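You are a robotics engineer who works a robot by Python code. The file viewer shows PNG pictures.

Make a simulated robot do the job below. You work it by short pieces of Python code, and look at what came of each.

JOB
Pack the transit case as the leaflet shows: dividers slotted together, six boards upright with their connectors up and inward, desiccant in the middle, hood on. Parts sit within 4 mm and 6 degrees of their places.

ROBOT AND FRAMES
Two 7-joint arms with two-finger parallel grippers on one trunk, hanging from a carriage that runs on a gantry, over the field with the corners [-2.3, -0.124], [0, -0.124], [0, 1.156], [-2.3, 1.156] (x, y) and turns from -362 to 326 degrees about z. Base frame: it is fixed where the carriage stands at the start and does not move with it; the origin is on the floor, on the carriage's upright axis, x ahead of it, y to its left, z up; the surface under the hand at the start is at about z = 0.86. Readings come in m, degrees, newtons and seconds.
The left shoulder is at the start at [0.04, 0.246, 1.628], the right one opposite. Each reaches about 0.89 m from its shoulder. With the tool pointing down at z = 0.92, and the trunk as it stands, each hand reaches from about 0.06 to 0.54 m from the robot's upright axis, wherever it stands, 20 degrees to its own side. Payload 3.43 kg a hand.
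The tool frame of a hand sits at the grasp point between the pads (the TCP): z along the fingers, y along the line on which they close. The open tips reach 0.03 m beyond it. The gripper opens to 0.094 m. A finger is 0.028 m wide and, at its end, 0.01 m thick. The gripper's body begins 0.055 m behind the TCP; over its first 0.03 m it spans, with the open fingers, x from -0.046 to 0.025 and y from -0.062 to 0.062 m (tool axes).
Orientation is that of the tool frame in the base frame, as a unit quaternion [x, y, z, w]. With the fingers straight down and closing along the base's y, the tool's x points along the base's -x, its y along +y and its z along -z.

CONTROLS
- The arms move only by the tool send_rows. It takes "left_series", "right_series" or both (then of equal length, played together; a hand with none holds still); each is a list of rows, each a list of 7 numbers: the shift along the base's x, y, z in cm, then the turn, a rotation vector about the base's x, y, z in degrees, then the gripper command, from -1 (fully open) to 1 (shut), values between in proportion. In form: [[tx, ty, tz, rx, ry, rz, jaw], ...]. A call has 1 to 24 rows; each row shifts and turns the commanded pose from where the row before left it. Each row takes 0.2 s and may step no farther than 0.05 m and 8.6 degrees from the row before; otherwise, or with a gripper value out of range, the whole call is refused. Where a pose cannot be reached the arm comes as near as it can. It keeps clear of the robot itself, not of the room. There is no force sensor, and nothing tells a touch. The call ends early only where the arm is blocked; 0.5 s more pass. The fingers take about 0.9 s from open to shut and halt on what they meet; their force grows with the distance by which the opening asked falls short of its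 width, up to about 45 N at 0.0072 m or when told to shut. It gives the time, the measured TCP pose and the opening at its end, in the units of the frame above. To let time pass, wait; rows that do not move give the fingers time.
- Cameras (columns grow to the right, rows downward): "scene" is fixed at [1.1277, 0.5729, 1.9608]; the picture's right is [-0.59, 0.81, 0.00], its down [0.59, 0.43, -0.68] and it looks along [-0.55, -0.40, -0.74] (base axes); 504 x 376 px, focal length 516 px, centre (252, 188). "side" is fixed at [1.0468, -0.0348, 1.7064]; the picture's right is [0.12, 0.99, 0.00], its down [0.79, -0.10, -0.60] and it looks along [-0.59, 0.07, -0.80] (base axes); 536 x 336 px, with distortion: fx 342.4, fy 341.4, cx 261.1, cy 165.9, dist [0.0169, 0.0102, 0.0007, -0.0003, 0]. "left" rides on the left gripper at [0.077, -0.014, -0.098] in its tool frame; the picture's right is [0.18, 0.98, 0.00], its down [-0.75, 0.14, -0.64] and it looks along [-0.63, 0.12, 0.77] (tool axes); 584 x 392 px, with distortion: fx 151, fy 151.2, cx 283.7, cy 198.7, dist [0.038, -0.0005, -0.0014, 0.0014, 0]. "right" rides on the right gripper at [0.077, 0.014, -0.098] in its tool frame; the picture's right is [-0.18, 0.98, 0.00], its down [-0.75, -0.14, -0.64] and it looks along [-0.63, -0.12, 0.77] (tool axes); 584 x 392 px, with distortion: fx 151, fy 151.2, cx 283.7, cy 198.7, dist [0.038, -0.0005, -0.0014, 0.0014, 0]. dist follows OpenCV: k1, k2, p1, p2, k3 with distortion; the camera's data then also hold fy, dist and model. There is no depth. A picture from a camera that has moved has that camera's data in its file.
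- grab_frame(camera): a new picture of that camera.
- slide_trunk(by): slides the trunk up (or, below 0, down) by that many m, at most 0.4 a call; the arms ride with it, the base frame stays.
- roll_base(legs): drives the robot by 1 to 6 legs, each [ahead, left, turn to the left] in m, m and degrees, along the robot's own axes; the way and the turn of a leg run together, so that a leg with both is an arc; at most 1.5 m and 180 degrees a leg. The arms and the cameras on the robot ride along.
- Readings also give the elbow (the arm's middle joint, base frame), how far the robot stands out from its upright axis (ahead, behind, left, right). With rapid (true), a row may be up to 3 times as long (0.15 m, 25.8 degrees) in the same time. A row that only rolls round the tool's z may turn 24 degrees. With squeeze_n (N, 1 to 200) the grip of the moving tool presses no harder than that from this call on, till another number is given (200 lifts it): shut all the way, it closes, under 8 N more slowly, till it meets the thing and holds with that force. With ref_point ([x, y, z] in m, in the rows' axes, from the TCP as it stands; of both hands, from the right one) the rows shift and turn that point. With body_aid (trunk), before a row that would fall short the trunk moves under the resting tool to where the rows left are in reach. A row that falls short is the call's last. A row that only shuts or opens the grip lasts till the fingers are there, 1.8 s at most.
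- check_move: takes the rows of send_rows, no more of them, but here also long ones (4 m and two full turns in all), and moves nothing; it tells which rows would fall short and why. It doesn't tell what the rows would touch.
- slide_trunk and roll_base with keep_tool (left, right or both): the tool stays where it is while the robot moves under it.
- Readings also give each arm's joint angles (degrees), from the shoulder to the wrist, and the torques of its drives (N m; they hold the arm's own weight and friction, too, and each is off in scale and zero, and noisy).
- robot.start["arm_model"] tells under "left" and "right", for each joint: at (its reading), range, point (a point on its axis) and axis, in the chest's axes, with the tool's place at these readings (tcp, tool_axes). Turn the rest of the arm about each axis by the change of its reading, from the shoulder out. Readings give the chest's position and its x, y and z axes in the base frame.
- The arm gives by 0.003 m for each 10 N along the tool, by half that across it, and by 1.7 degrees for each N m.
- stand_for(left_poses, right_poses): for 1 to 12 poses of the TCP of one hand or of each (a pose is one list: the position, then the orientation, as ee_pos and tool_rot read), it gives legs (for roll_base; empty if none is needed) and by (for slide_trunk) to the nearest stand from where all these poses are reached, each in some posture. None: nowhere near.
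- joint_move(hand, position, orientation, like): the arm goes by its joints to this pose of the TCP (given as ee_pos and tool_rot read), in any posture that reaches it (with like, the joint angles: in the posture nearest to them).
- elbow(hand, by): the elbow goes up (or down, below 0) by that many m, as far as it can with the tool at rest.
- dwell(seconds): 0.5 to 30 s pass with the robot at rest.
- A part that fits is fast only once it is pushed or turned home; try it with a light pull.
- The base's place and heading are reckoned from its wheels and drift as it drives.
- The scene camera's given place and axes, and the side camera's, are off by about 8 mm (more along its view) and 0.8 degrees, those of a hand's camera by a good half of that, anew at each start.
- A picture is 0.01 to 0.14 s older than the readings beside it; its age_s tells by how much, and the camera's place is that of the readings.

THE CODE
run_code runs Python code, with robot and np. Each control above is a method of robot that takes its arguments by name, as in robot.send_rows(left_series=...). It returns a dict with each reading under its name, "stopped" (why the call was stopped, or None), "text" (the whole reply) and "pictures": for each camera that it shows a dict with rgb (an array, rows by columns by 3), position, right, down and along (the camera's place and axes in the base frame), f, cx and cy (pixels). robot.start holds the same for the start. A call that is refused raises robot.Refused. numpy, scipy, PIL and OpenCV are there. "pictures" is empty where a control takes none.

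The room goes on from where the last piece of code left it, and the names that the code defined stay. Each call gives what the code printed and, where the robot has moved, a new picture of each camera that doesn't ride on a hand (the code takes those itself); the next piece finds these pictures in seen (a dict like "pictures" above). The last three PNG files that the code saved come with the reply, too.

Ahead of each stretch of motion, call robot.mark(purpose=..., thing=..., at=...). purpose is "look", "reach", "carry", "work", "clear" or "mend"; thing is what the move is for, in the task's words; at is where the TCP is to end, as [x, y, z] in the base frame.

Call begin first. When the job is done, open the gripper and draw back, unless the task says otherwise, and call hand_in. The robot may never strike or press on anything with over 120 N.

Request:
begin()

```text
The code runs in /workdir/runs/start0.
t: 0.0
left_ee_pos: [0.4802, 0.2437, 1.1598]
left_tool_rot: [0.0, 1.0, -0.001, 0.0]
left_finger_gap: 0.0938
left_joint angles: [9.9, -4.8, 9.0, 93.5, -26.6, -103.9, 17.8]
left_joint torques: [9.51, -0.74, -0.62, 8.02, -0.01, -0.03, -0.05]
left_elbow: [0.1266, 0.224, 1.2999]
right_ee_pos: [0.516, -0.2241, 1.185]
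right_tool_rot: [0.0, 1.0, -0.001, -0.001]
right_finger_gap: 0.0939
right_joint angles: [16.3, -5.3, 6.9, 88.9, -25.9, -106.1, 19.9]
right_joint torques: [15.34, -0.24, -1.37, 8.51, 0.14, -0.03, 0.06]
right_elbow: [0.1636, -0.2192, 1.3112]
trunk travel left (down, up): [-0.781, 0.0]
robot x, y, heading: [0.0015, 0.0015, 0.3]
stands out: [0.565, 0.094, 0.316, 0.309]
chest position: [0.0, 0.0008, 1.6286]
chest axes: [[1.0, 0.0, 0.0], [0.0, 1.0, 0.0], [0.0, 0.0, 1.0]]
at 0 s; pictures: scene, side
```

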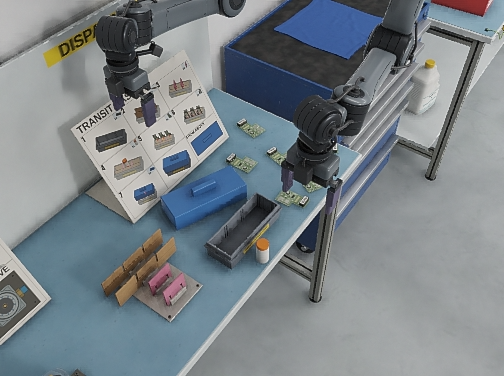

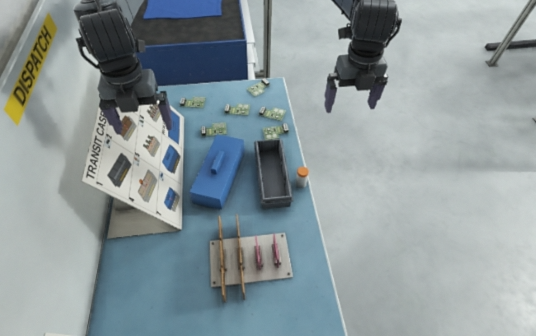

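```python
import numpy as np, cv2, json
from PIL import Image
print(robot.start.keys())
print({k:v for k,v in robot.start.items() if k not in ('pictures','text')})
P={}
for c in ['scene','side','left','right']:
    r=robot.grab_frame(camera=c)
    P[c]=r['pictures'][c]
    print(c,{k:v for k,v in P[c].items() if k!='rgb'})
def save(rgb,name,s=3,box=None):
    im=Image.fromarray(np.asarray(rgb).astype(np.uint8))
    if box: im=im.crop(box)
    im=im.resize((int(im.width*s),int(im.height*s)),Image.BICUBIC)
    im.save(name)
save(P['scene']['rgb'],'scene.png',4,(50,40,370,340))
save(P['left']['rgb'],'left.png',2.5)
save(P['right']['rgb'],'right.png',2.5)
```

```text
dict_keys(['stopped', 'text', 't', 'left_ee_pos', 'left_tool_rot', 'left_finger_gap', 'left_joint angles', 'left_joint torques', 'left_elbow', 'right_ee_pos', 'right_tool_rot', 'right_finger_gap', 'right_joint angles', 'right_joint torques', 'right_elbow', 'trunk travel left (down, up)', 'robot x, y, heading', 'stands out', 'chest position', 'chest axes', 'pictures', 'arm_model'])
{'stopped': None, 't': 0.0, 'left_ee_pos': [0.4802, 0.2437, 1.1598], 'left_tool_rot': [0.0, 1.0, -0.001, 0.0], 'left_finger_gap': 0.0938, 'left_joint angles': [9.9, -4.8, 9.0, 93.5, -26.6, -103.9, 17.8], 'left_joint torques': [9.51, -0.74, -0.62, 8.02, -0.01, -0.03, -0.05], 'left_elbow': [0.1266, 0.224, 1.2999], 'right_ee_pos': [0.516, -0.2241, 1.185], 'right_tool_rot': [0.0, 1.0, -0.001, -0.001], 'right_finger_gap': 0.0939, 'right_joint angles': [16.3, -5.3, 6.9, 88.9, -25.9, -106.1, 19.9], 'right_joint torques': [15.34, -0.24, -1.37, 8.51, 0.14, -0.03, 0.06], 'right_elbow': [0.1636, -0.2192, 1.3112], 'trunk travel left (down, up)': [-0.781, 0.0], 'robot x, y, heading': [0.0015, 0.0015, 0.3], 'stands out': [0.565, 0.094, 0.316, 0.309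], 'chest position': [0.0, 0.0008, 1.6286], 'chest axes': [[1.0, 0.0, 0.0], [0.0, 1.0, 0.0], [0.0, 0.0, 1.0]], 'arm_model': {'left': {'at': [9.88, -4.77, 9.04, 93.46, -26.57, -103.95, 17.76], 'range': [[-66.0, 170.0], [-23.0, 147.0], [-147.0, 147.0], [2.0, 144.0], [-84.0, 84.0], [-115.0, 115.0], [-172.0, 172.0]], 'point': [[0.04, 0.1732, 0.0], [0.04, 0.2462, 0.0], [0.0574, 0.2377, -0.0998], [0.1284, 0.2229, -0.3277], [0.4082, 0.2662, -0.297], [0.4805, 0.2431, -0.2782], [0.4805, 0.2431, -0.3332]], 'axis': [[0.0, -1.0, 0.0], [0.9852, 0.0, 0.1716], [-0.1711, 0.0831, 0.9817], [0.1406, -0.9842, 0.1078], [-0.2296, 0.0735, 0.9705], [-0.3051, -0.9523, 0.0], [-0.0001, 0.0, 1.0]], 'slides': [False, False, False, False, False, False, False], 'tcp': [0.4805, 0.2431, -0.4682], 'tool_axes': [[-1.0, 0.0001, -0.0001], [0.0001, 1.0, 0.0], [0.0001, 0.0, -1.0]]}, 'right': {'at': [16.29, -5.25, 6.91, 88.88, -25.93, -106.07, 19.85], 'range': [[-66.0, 170.0], [-23.0, 147.0], [-147.0, 147.0], [2.0, 144.0], [-84.0, 84.0], [-115.0, 115.0], [-172.0, 172.0]], 'point': [[0.04, -0.1732, 0.0], [0.04, -0.2462, 0.0], [0.0684, -0.2369, -0.0971], [0.1645, -0.2189, -0.3154], [0.4447, -0.2493, -0.275], [0.5154, -0.2238, -0.2533], [0.5154, -0.2239, -0.3083]], 'axis': [[0.0, -1.0, 0.0], [-0.9599, 0.0, -0.2804], [0.2792, 0.0916, -0.9558], [-0.0899, -0.9886, -0.121], [0.2606, 0.0939, -0.9609], [0.3394, -0.9406, 0.0001], [0.0002, -0.0001, -1.0]], 'slides': [False, False, False, False, False, False, False], 'tcp': [0.5154, -0.2239, -0.4433], 'tool_axes': [[-1.0, 0.0002, -0.0002], [0.0002, 1.0, -0.0001], [0.0002, -0.0001, -1.0]]}}}
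scene {'position': array([1.1277, 0.5729, 1.9608]), 'right': array([-0.5898,  0.8076,  0.    ]), 'down': array([ 0.5944,  0.4341, -0.6769]), 'along': array([-0.5467, -0.3992, -0.7361]), 'f': 516.5, 'cx': 252.0, 'cy': 188.0, 'age_s': 0.097}
side {'position': array([ 1.0468, -0.0348,  1.7064]), 'right': array([0.1224, 0.9925, 0.    ]), 'down': array([ 0.7948, -0.098 , -0.5989]), 'along': array([-0.5944,  0.0733, -0.8008]), 'f': 342.4, 'cx': 261.1, 'cy': 165.9, 'fy': 341.4, 'dist': array([ 0.0169,  0.0102,  0.0007, -0.0003,  0.    ]), 'model': 'radial', 'age_s': 0.114}
left {'position': array([0.4026, 0.2288, 1.2581]), 'right': array([-1.834e-01,  9.830e-01,  1.000e-04]), 'down': array([0.7541, 0.1406, 0.6417]), 'along': array([ 0.6307,  0.1178, -0.767 ]), 'f': 151.0, 'cx': 283.7, 'cy': 198.7, 'fy': 151.2, 'dist': array([ 0.038 , -0.0005, -0.0014,  0.0014,  0.    ]), 'model': 'radial', 'age_s': 0.088}
right {'position': array([ 0.4377, -0.2098,  1.2816]), 'right': array([ 1.838e-01,  9.830e-01, -9.000e-04]), 'down': array([ 0.7538, -0.1402,  0.642 ]), 'along': array([ 0.6309, -0.1188, -0.7667]), 'f': 151.0, 'cx': 283.7, 'cy': 198.7, 'fy': 151.2, 'dist': array([ 0.038 , -0.0005, -0.0014,  0.0014,  0.    ]), 'model': 'radial', 'age_s': 0.112}
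at 0 s; pictures: scene.png, left.png, right.png
```

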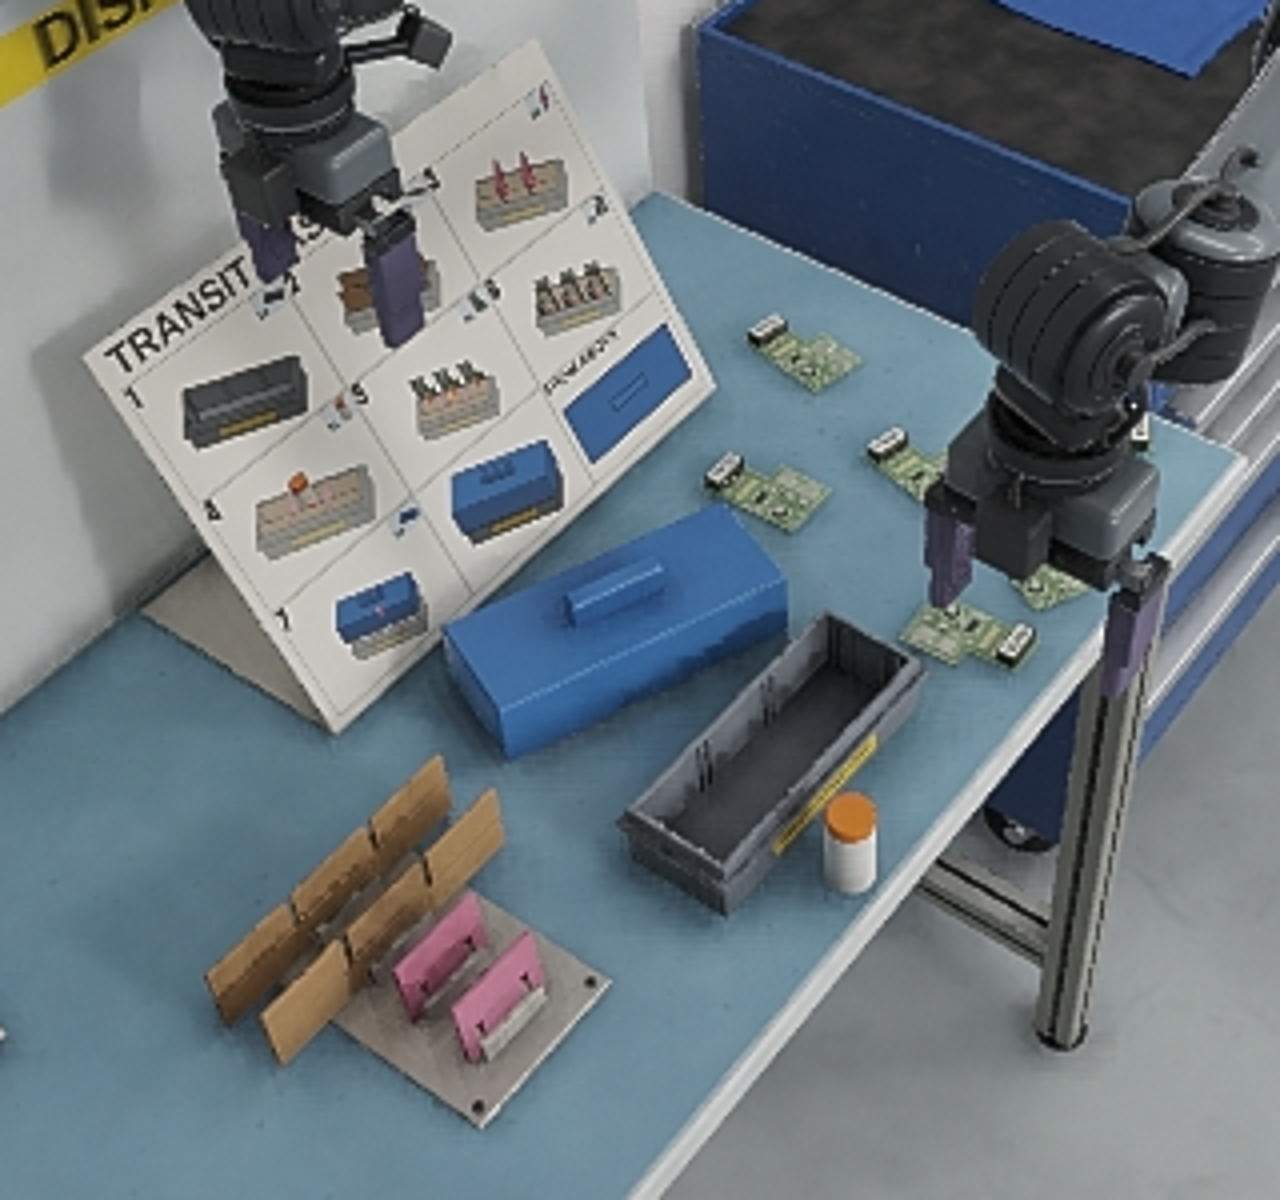

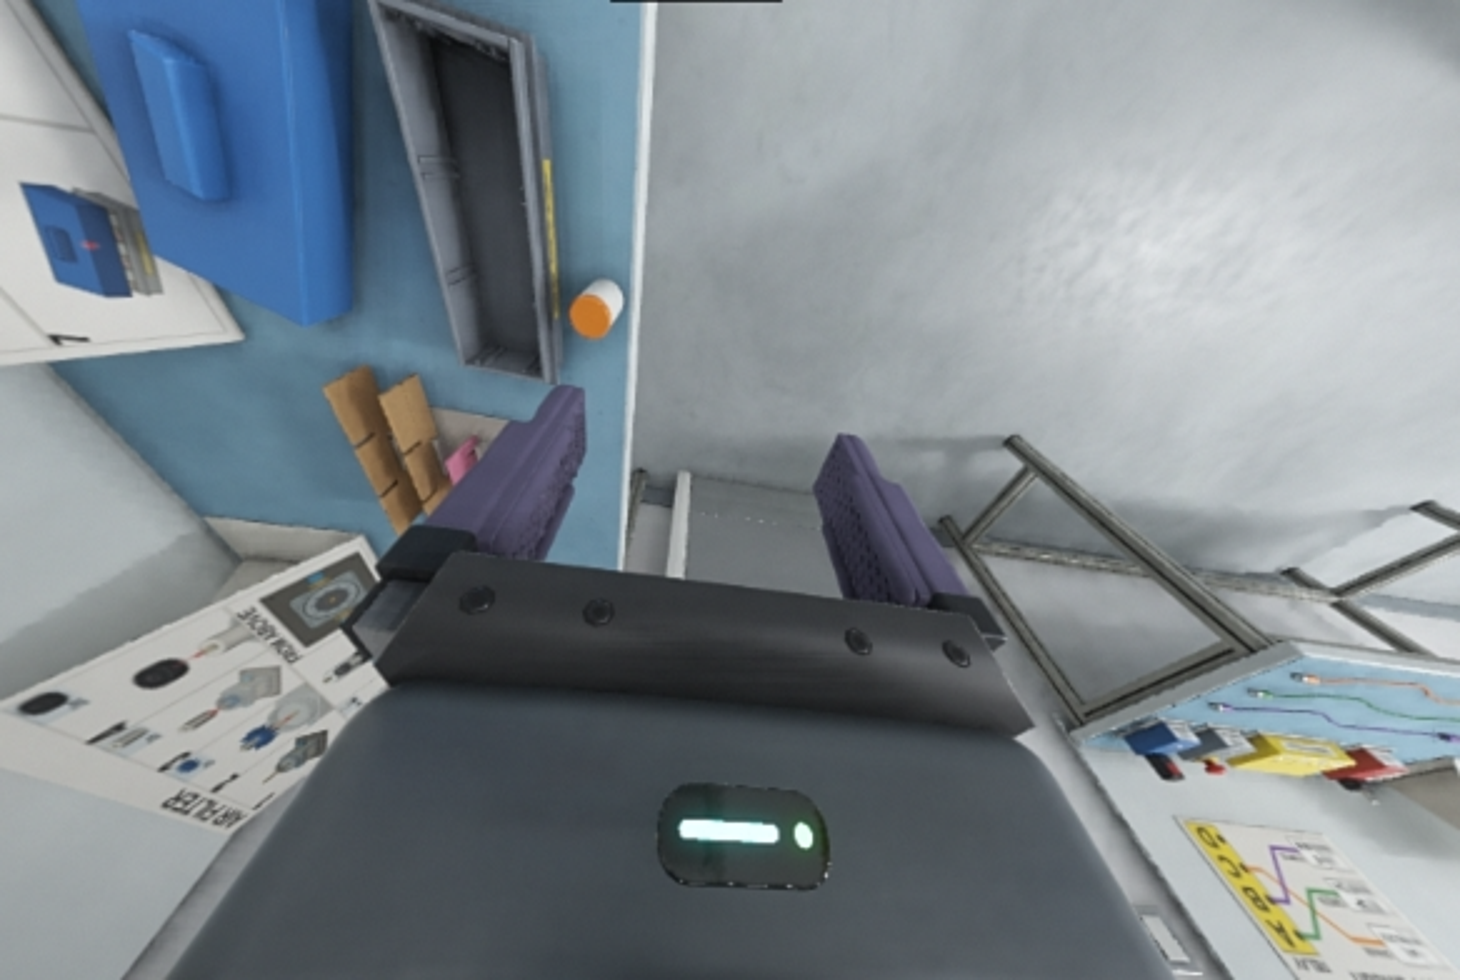

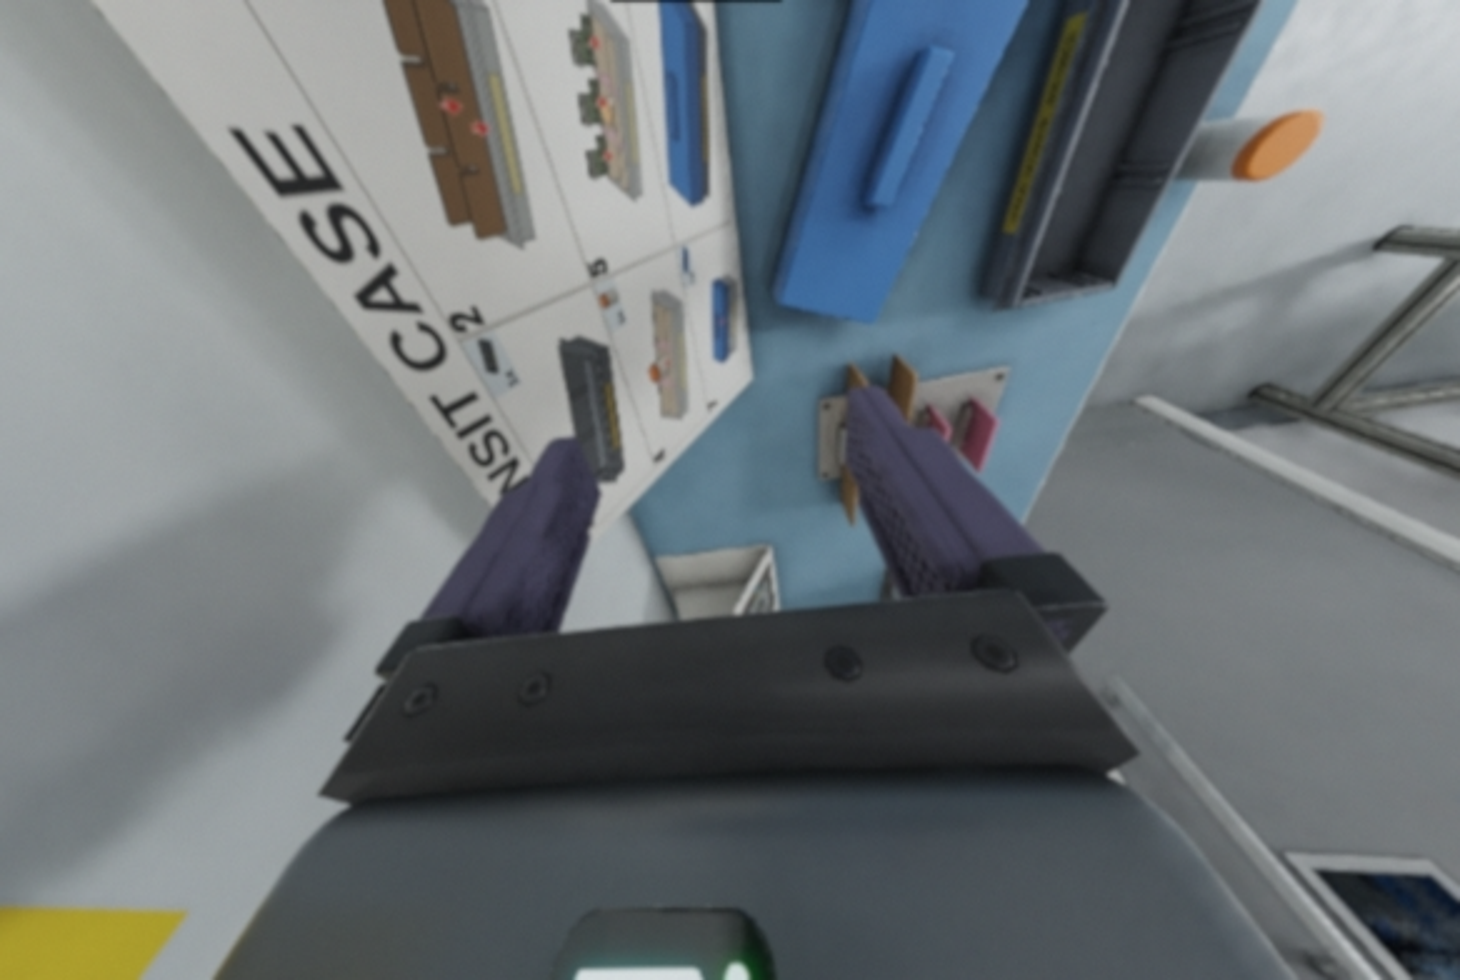

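```python
save(P['scene']['rgb'],'a.png',8,(65,45,235,230))
save(P['side']['rgb'],'b.png',5,(70,65,330,310))
save(P['right']['rgb'],'c.png',5,(100,0,330,220))
r=robot.grab_frame(camera='scene')
print(np.abs(r['pictures']['scene']['rgb'].astype(float)-P['scene']['rgb']).mean())
```

```text
0.8011422801981313
at 0 s; pictures: a.png, b.png, c.png
```

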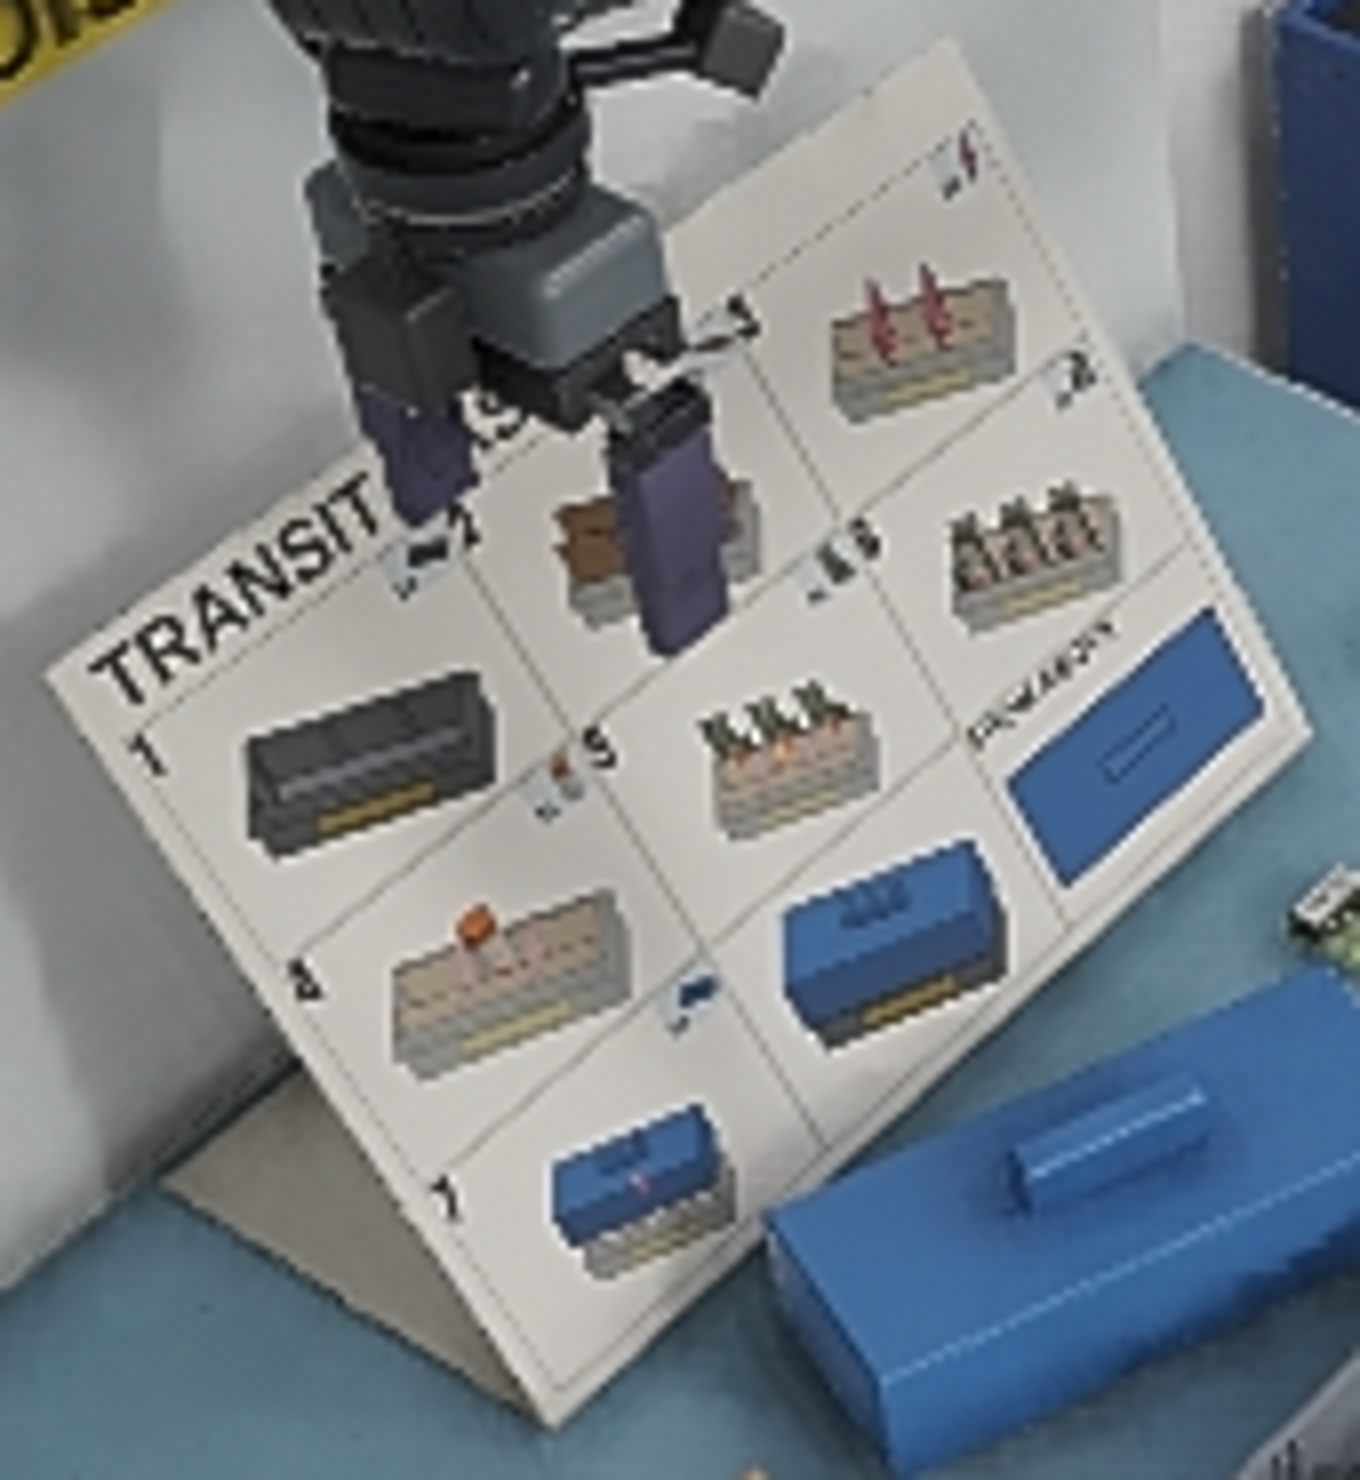

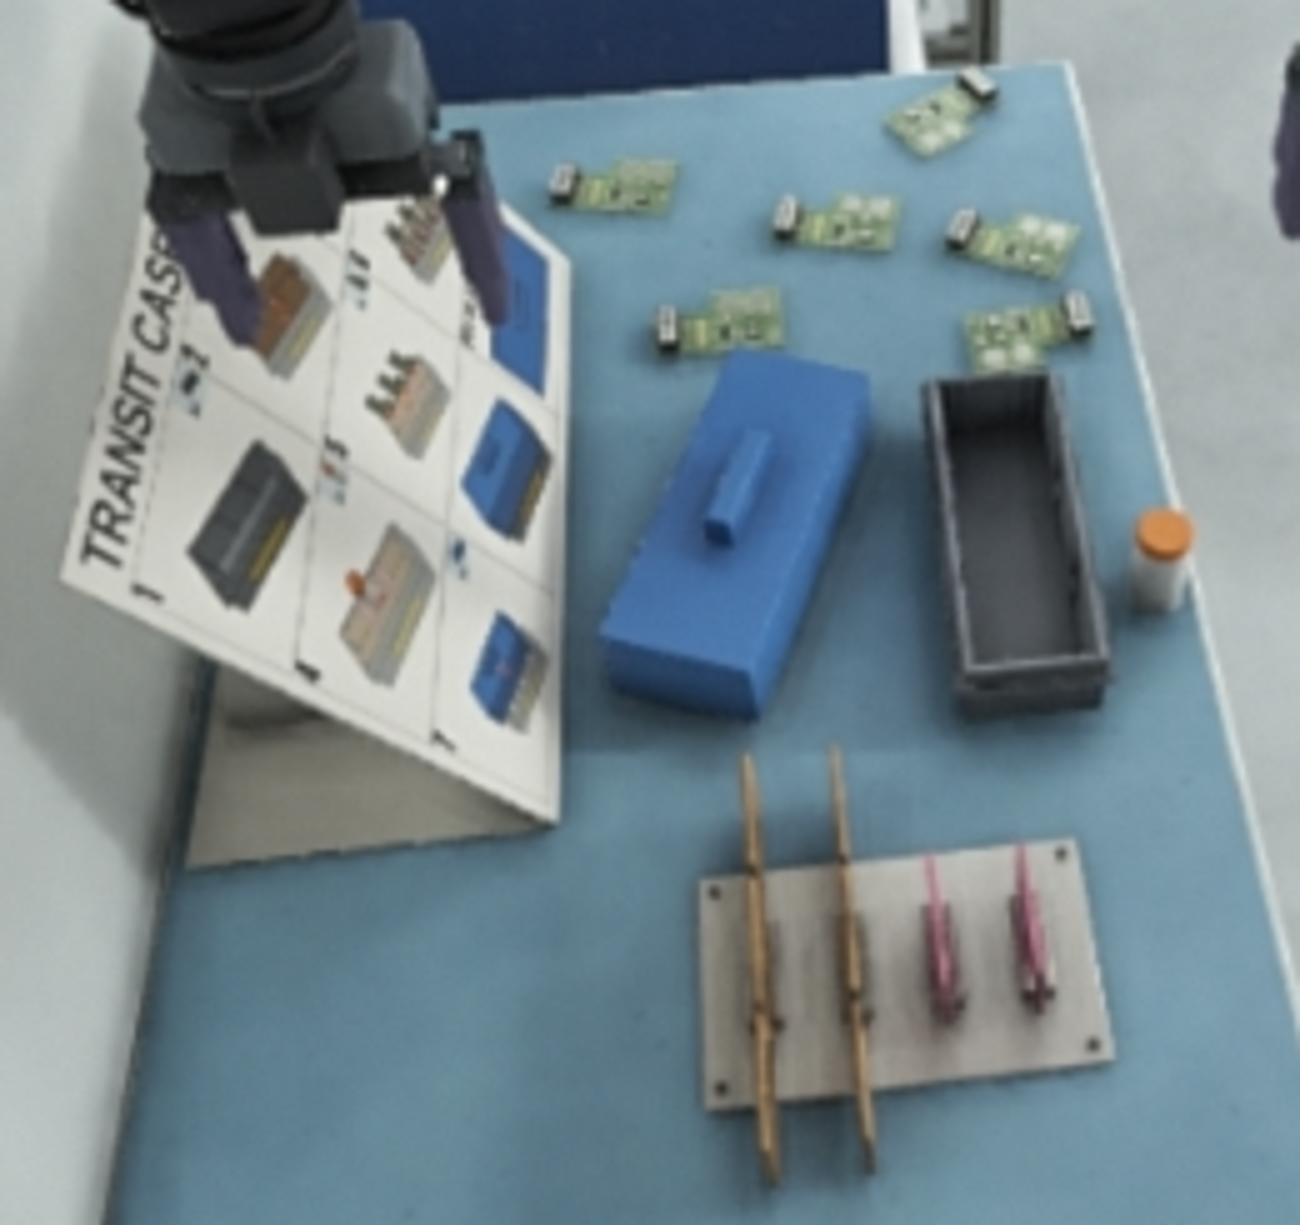

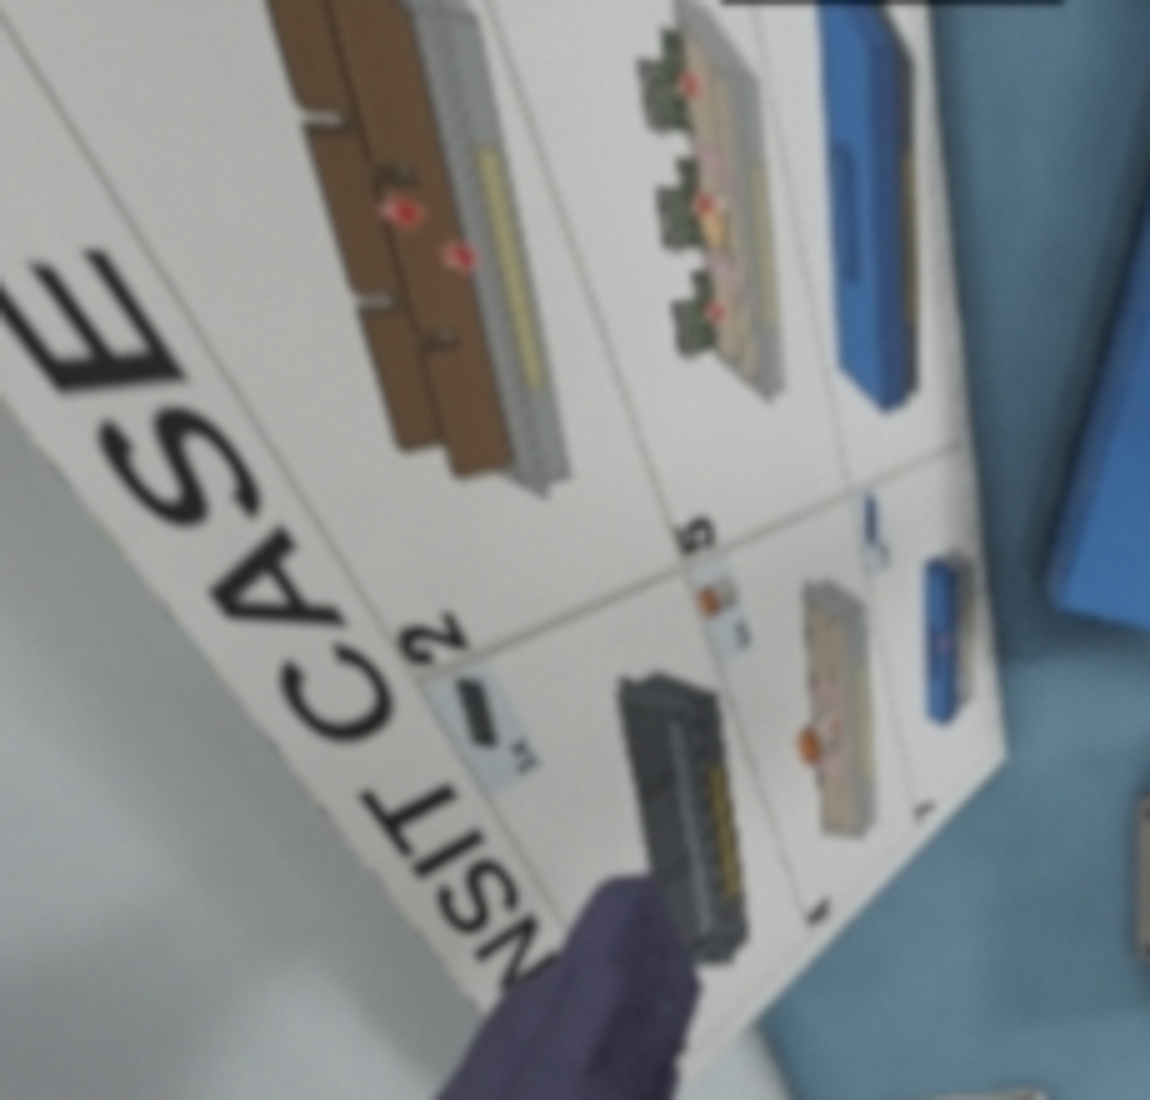

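```python
from scipy.spatial.transform import Rotation as Rot
import pickle, time
def camR(p): 
    R=np.array([p['right'],p['down'],p['along']],float)
    u,s,vt=np.linalg.svd(R); return u@vt
def K(p): return np.array([[p['f'],0,p['cx']],[0,p.get('fy',p['f']),p['cy']],[0,0,1.]])
def D(p): return np.array(p.get('dist',np.zeros(5)),float)
def proj(p,X):
    X=np.asarray(X,float); sh=X.shape[:-1]; X=X.reshape(-1,3)
    c=(X-p['position'])@camR(p).T
    z=np.maximum(c[:,2],1e-4)
    x=c[:,0]/z; y=c[:,1]/z; k1,k2,p1,p2,k3=D(p); r2=x*x+y*y
    rad=1+k1*r2+k2*r2*r2+k3*r2**3
    xd=x*rad+2*p1*x*y+p2*(r2+2*x*x); yd=y*rad+p1*(r2+2*y*y)+2*p2*x*y
    uv=np.stack([p['f']*xd+p['cx'],p.get('fy',p['f'])*yd+p['cy']],1)
    uv[(c[:,2]<1e-3)|(r2>12)]=-1e4
    return uv.reshape(sh+(2,))
def ray(p,uv):
    uv=np.asarray(uv,float).reshape(-1,1,2)
    n=cv2.undistortPointsIter(uv,K(p),D(p),None,None,(cv2.TERM_CRITERIA_COUNT|cv2.TERM_CRITERIA_EPS,100,1e-9)).reshape(-1,2)
    d=np.c_[n,np.ones(len(n))]@camR(p)
    return d/np.linalg.norm(d,axis=1,keepdims=True)
def onz(p,uv,z):
    d=ray(p,uv); t=(z-p['position'][2])/d[:,2]
    return np.squeeze(p['position']+d*t[:,None])
def tri(obs):
    A=np.zeros((3,3));b=np.zeros(3)
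    for p,uv in obs:
        d=ray(p,uv)[0]; M=np.eye(3)-np.outer(d,d); A+=M;b+=M@p['position']
    X=np.linalg.solve(A,b)
    return X,[np.round(proj(p,X)-np.array(uv),1) for p,uv in obs]
def plane_view(p,o,ex,ey,w,h,res,off=0.0):
    # pixel (c,r) -> o+ex*c*res+ey*r*res
    c,r=np.meshgrid(np.arange(int(w/res)),np.arange(int(h/res)))
    X=np.asarray(o)+c[...,None]*res*np.asarray(ex)+r[...,None]*res*np.asarray(ey)
    uv=proj(p,X).astype(np.float32)-off
    return cv2.remap(np.asarray(p['rgb']).astype(np.uint8),uv[...,0],uv[...,1],cv2.INTER_CUBIC)
def top(p,x0,x1,y0,y1,z,res=0.0006,grid=0.05):
    # image right = +y, down = +x
    im=plane_view(p,[x0,y0,z],[0,1,0],[1,0,0],y1-y0,x1-x0,res).copy()
    if grid:
        for x in np.arange(np.ceil(x0/grid)*grid,x1,grid):
            r=int(round((x-x0)/res)); cv2.line(im,(0,r),(12,r),(255,0,0),1); cv2.putText(im,'%.2f'%x,(14,r+4),0,0.45,(255,0,0),1)
            for y in np.arange(np.ceil(y0/grid)*grid,y1,grid):
                c=int(round((y-y0)/res)); cv2.drawMarker(im,(c,r),(255,0,0),0,5,1)
        for y in np.arange(np.ceil(y0/grid)*grid,y1,grid):
            c=int(round((y-y0)/res)); cv2.line(im,(c,0),(c,12),(255,0,0),1); cv2.putText(im,'%.2f'%y,(c-15,26),0,0.45,(255,0,0),1)
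    return im
Image.fromarray(top(P['scene'],-0.1,0.85,-0.4,0.3,0.86,0.0007)).save('a.png')
Image.fromarray(top(P['side'],-0.1,0.85,-0.4,0.3,0.86,0.0007)).save('b.png')
Image.fromarray(top(P['left'],-0.1,0.85,-0.4,0.3,0.86,0.0007)).save('c.png')
```

```text
at 0 s; pictures: a.png, b.png, c.png
```

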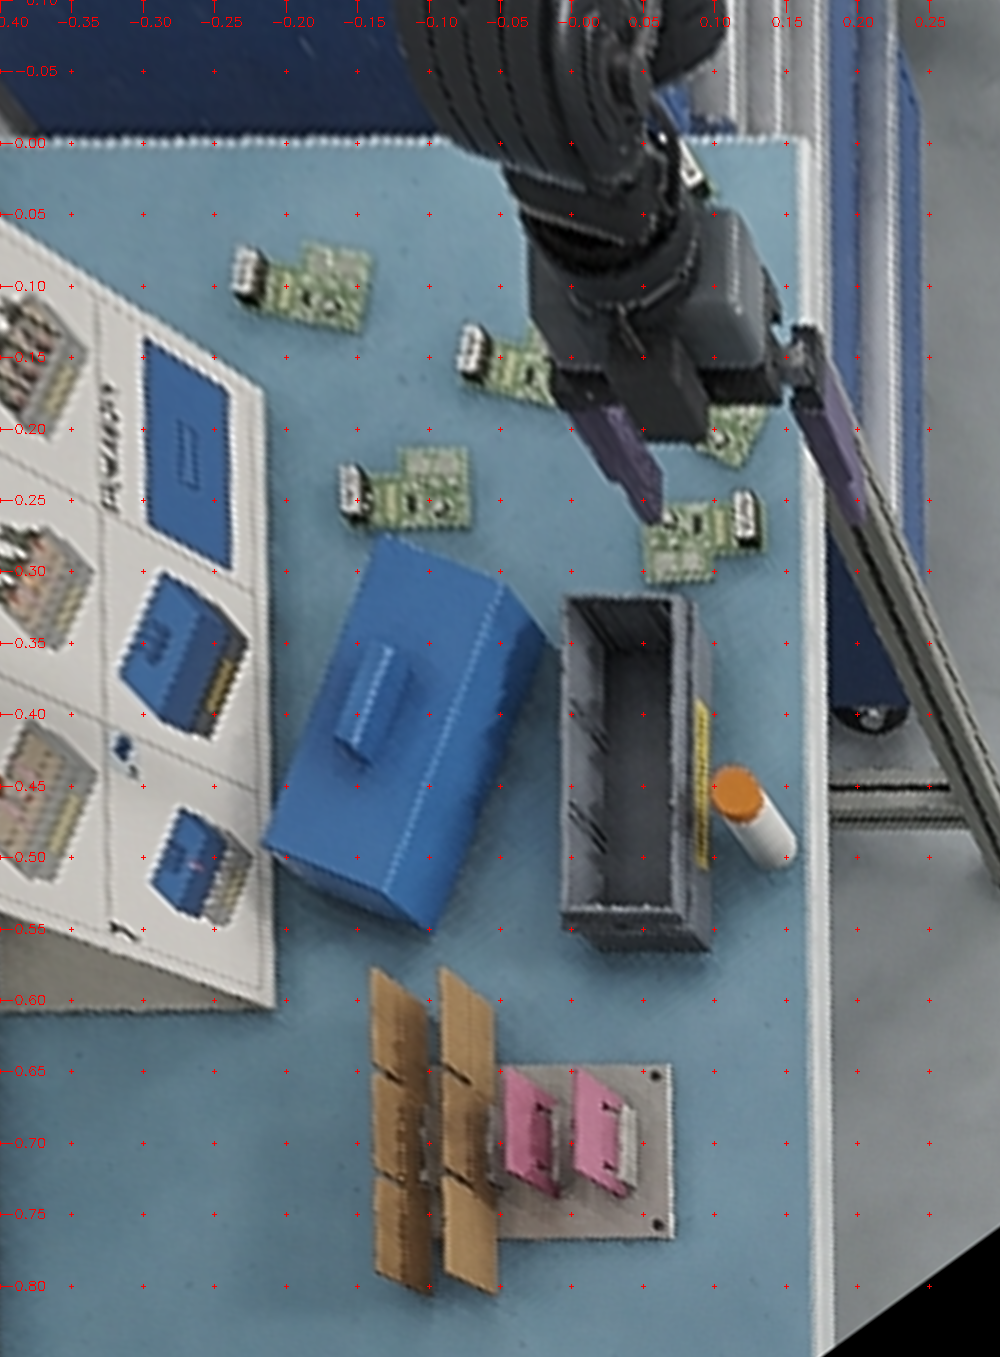

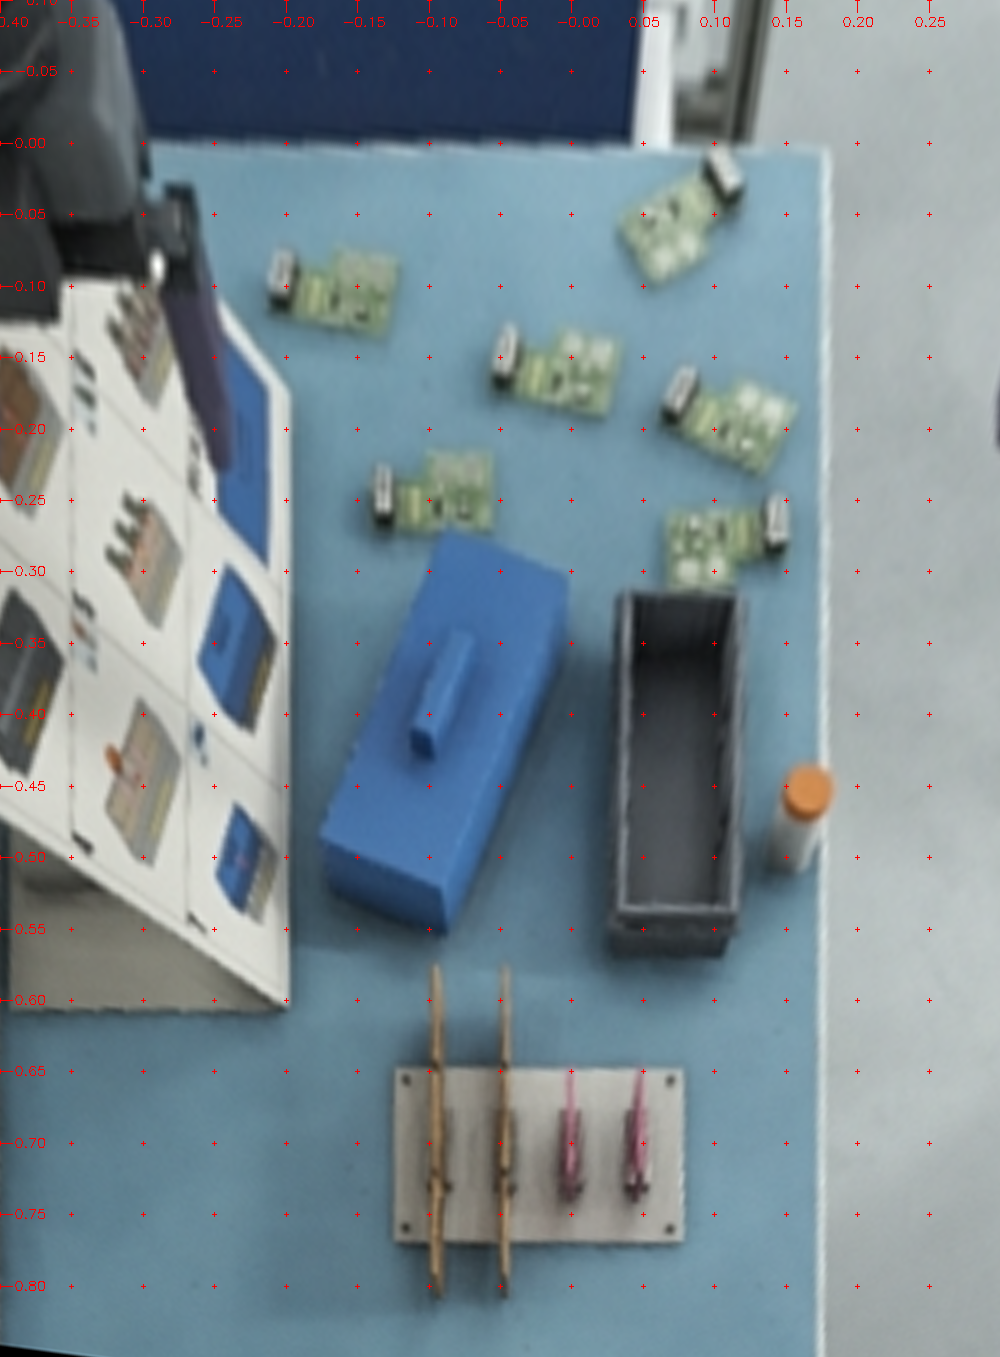

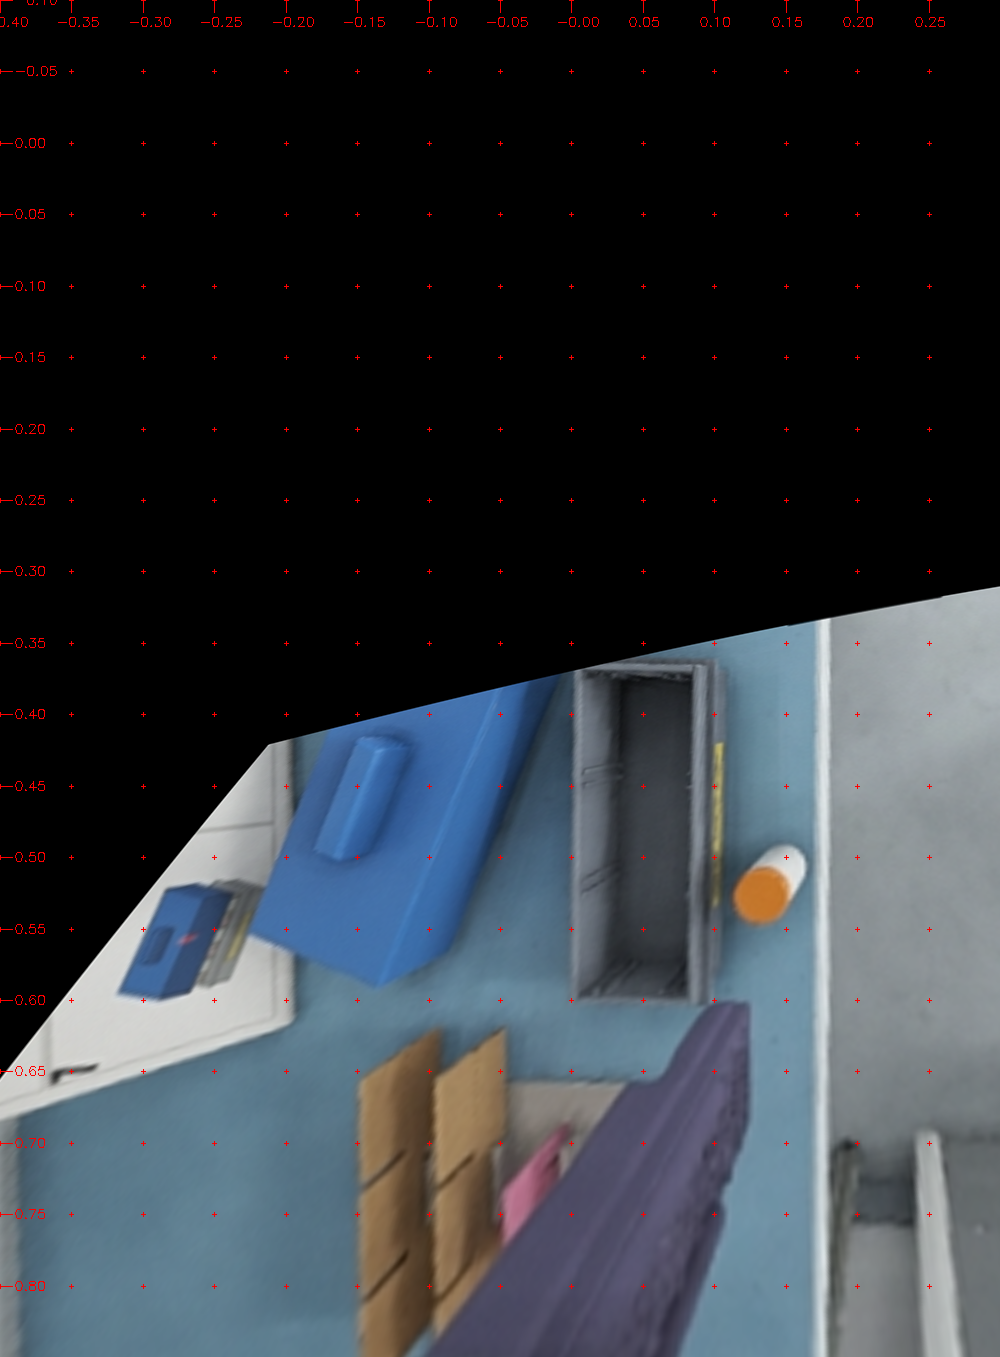

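```python
def avg(cam,n=6):
    ps=[robot.grab_frame(camera=cam) for i in range(n)]
    p=dict(ps[-1]['pictures'][cam]); p['rgb']=np.mean([q['pictures'][cam]['rgb'].astype(np.float32) for q in ps],0).round().astype(np.uint8)
    p['state']={k:v for k,v in ps[-1].items() if k not in('pictures','text')}
    p['cam']=cam
    return p
V0={c:avg(c) for c in ['scene','side','left','right']}
print(V0['left']['state'])
def zoom(p,box,s,name=None,gamma=1.0,step=10):
    rgb=np.asarray(p['rgb'] if isinstance(p,dict) else p).astype(np.float32)
    rgb=(255*(rgb/255)**gamma).clip(0,255).astype(np.uint8)
    x0,y0,x1,y1=box
    im=cv2.resize(rgb[y0:y1,x0:x1],None,fx=s,fy=s,interpolation=cv2.INTER_CUBIC)
    if step:
        for x in range(int(np.ceil(x0/step)*step),x1,step):
            c=int((x-x0+0.5)*s); cv2.line(im,(c,0),(c,8),(255,0,0),1); cv2.putText(im,str(x),(c-14,22),0,0.45,(255,0,0),1)
        for y in range(int(np.ceil(y0/step)*step),y1,step):
            r=int((y-y0+0.5)*s); cv2.line(im,(0,r),(8,r),(255,0,0),1); cv2.putText(im,str(y),(10,r+4),0,0.45,(255,0,0),1)
    if name: Image.fromarray(im).save(name)
    return im
zoom(V0['left'],(120,0,260,170),8,'a.png',0.7)
zoom(V0['scene'],(95,180,285,330),8,'b.png',0.7)
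zoom(V0['scene'],(215,105,335,220),11,'c.png',1)
```

```text
{'stopped': None, 'taken': ''}
at 0 s; pictures: a.png, b.png, c.png
```

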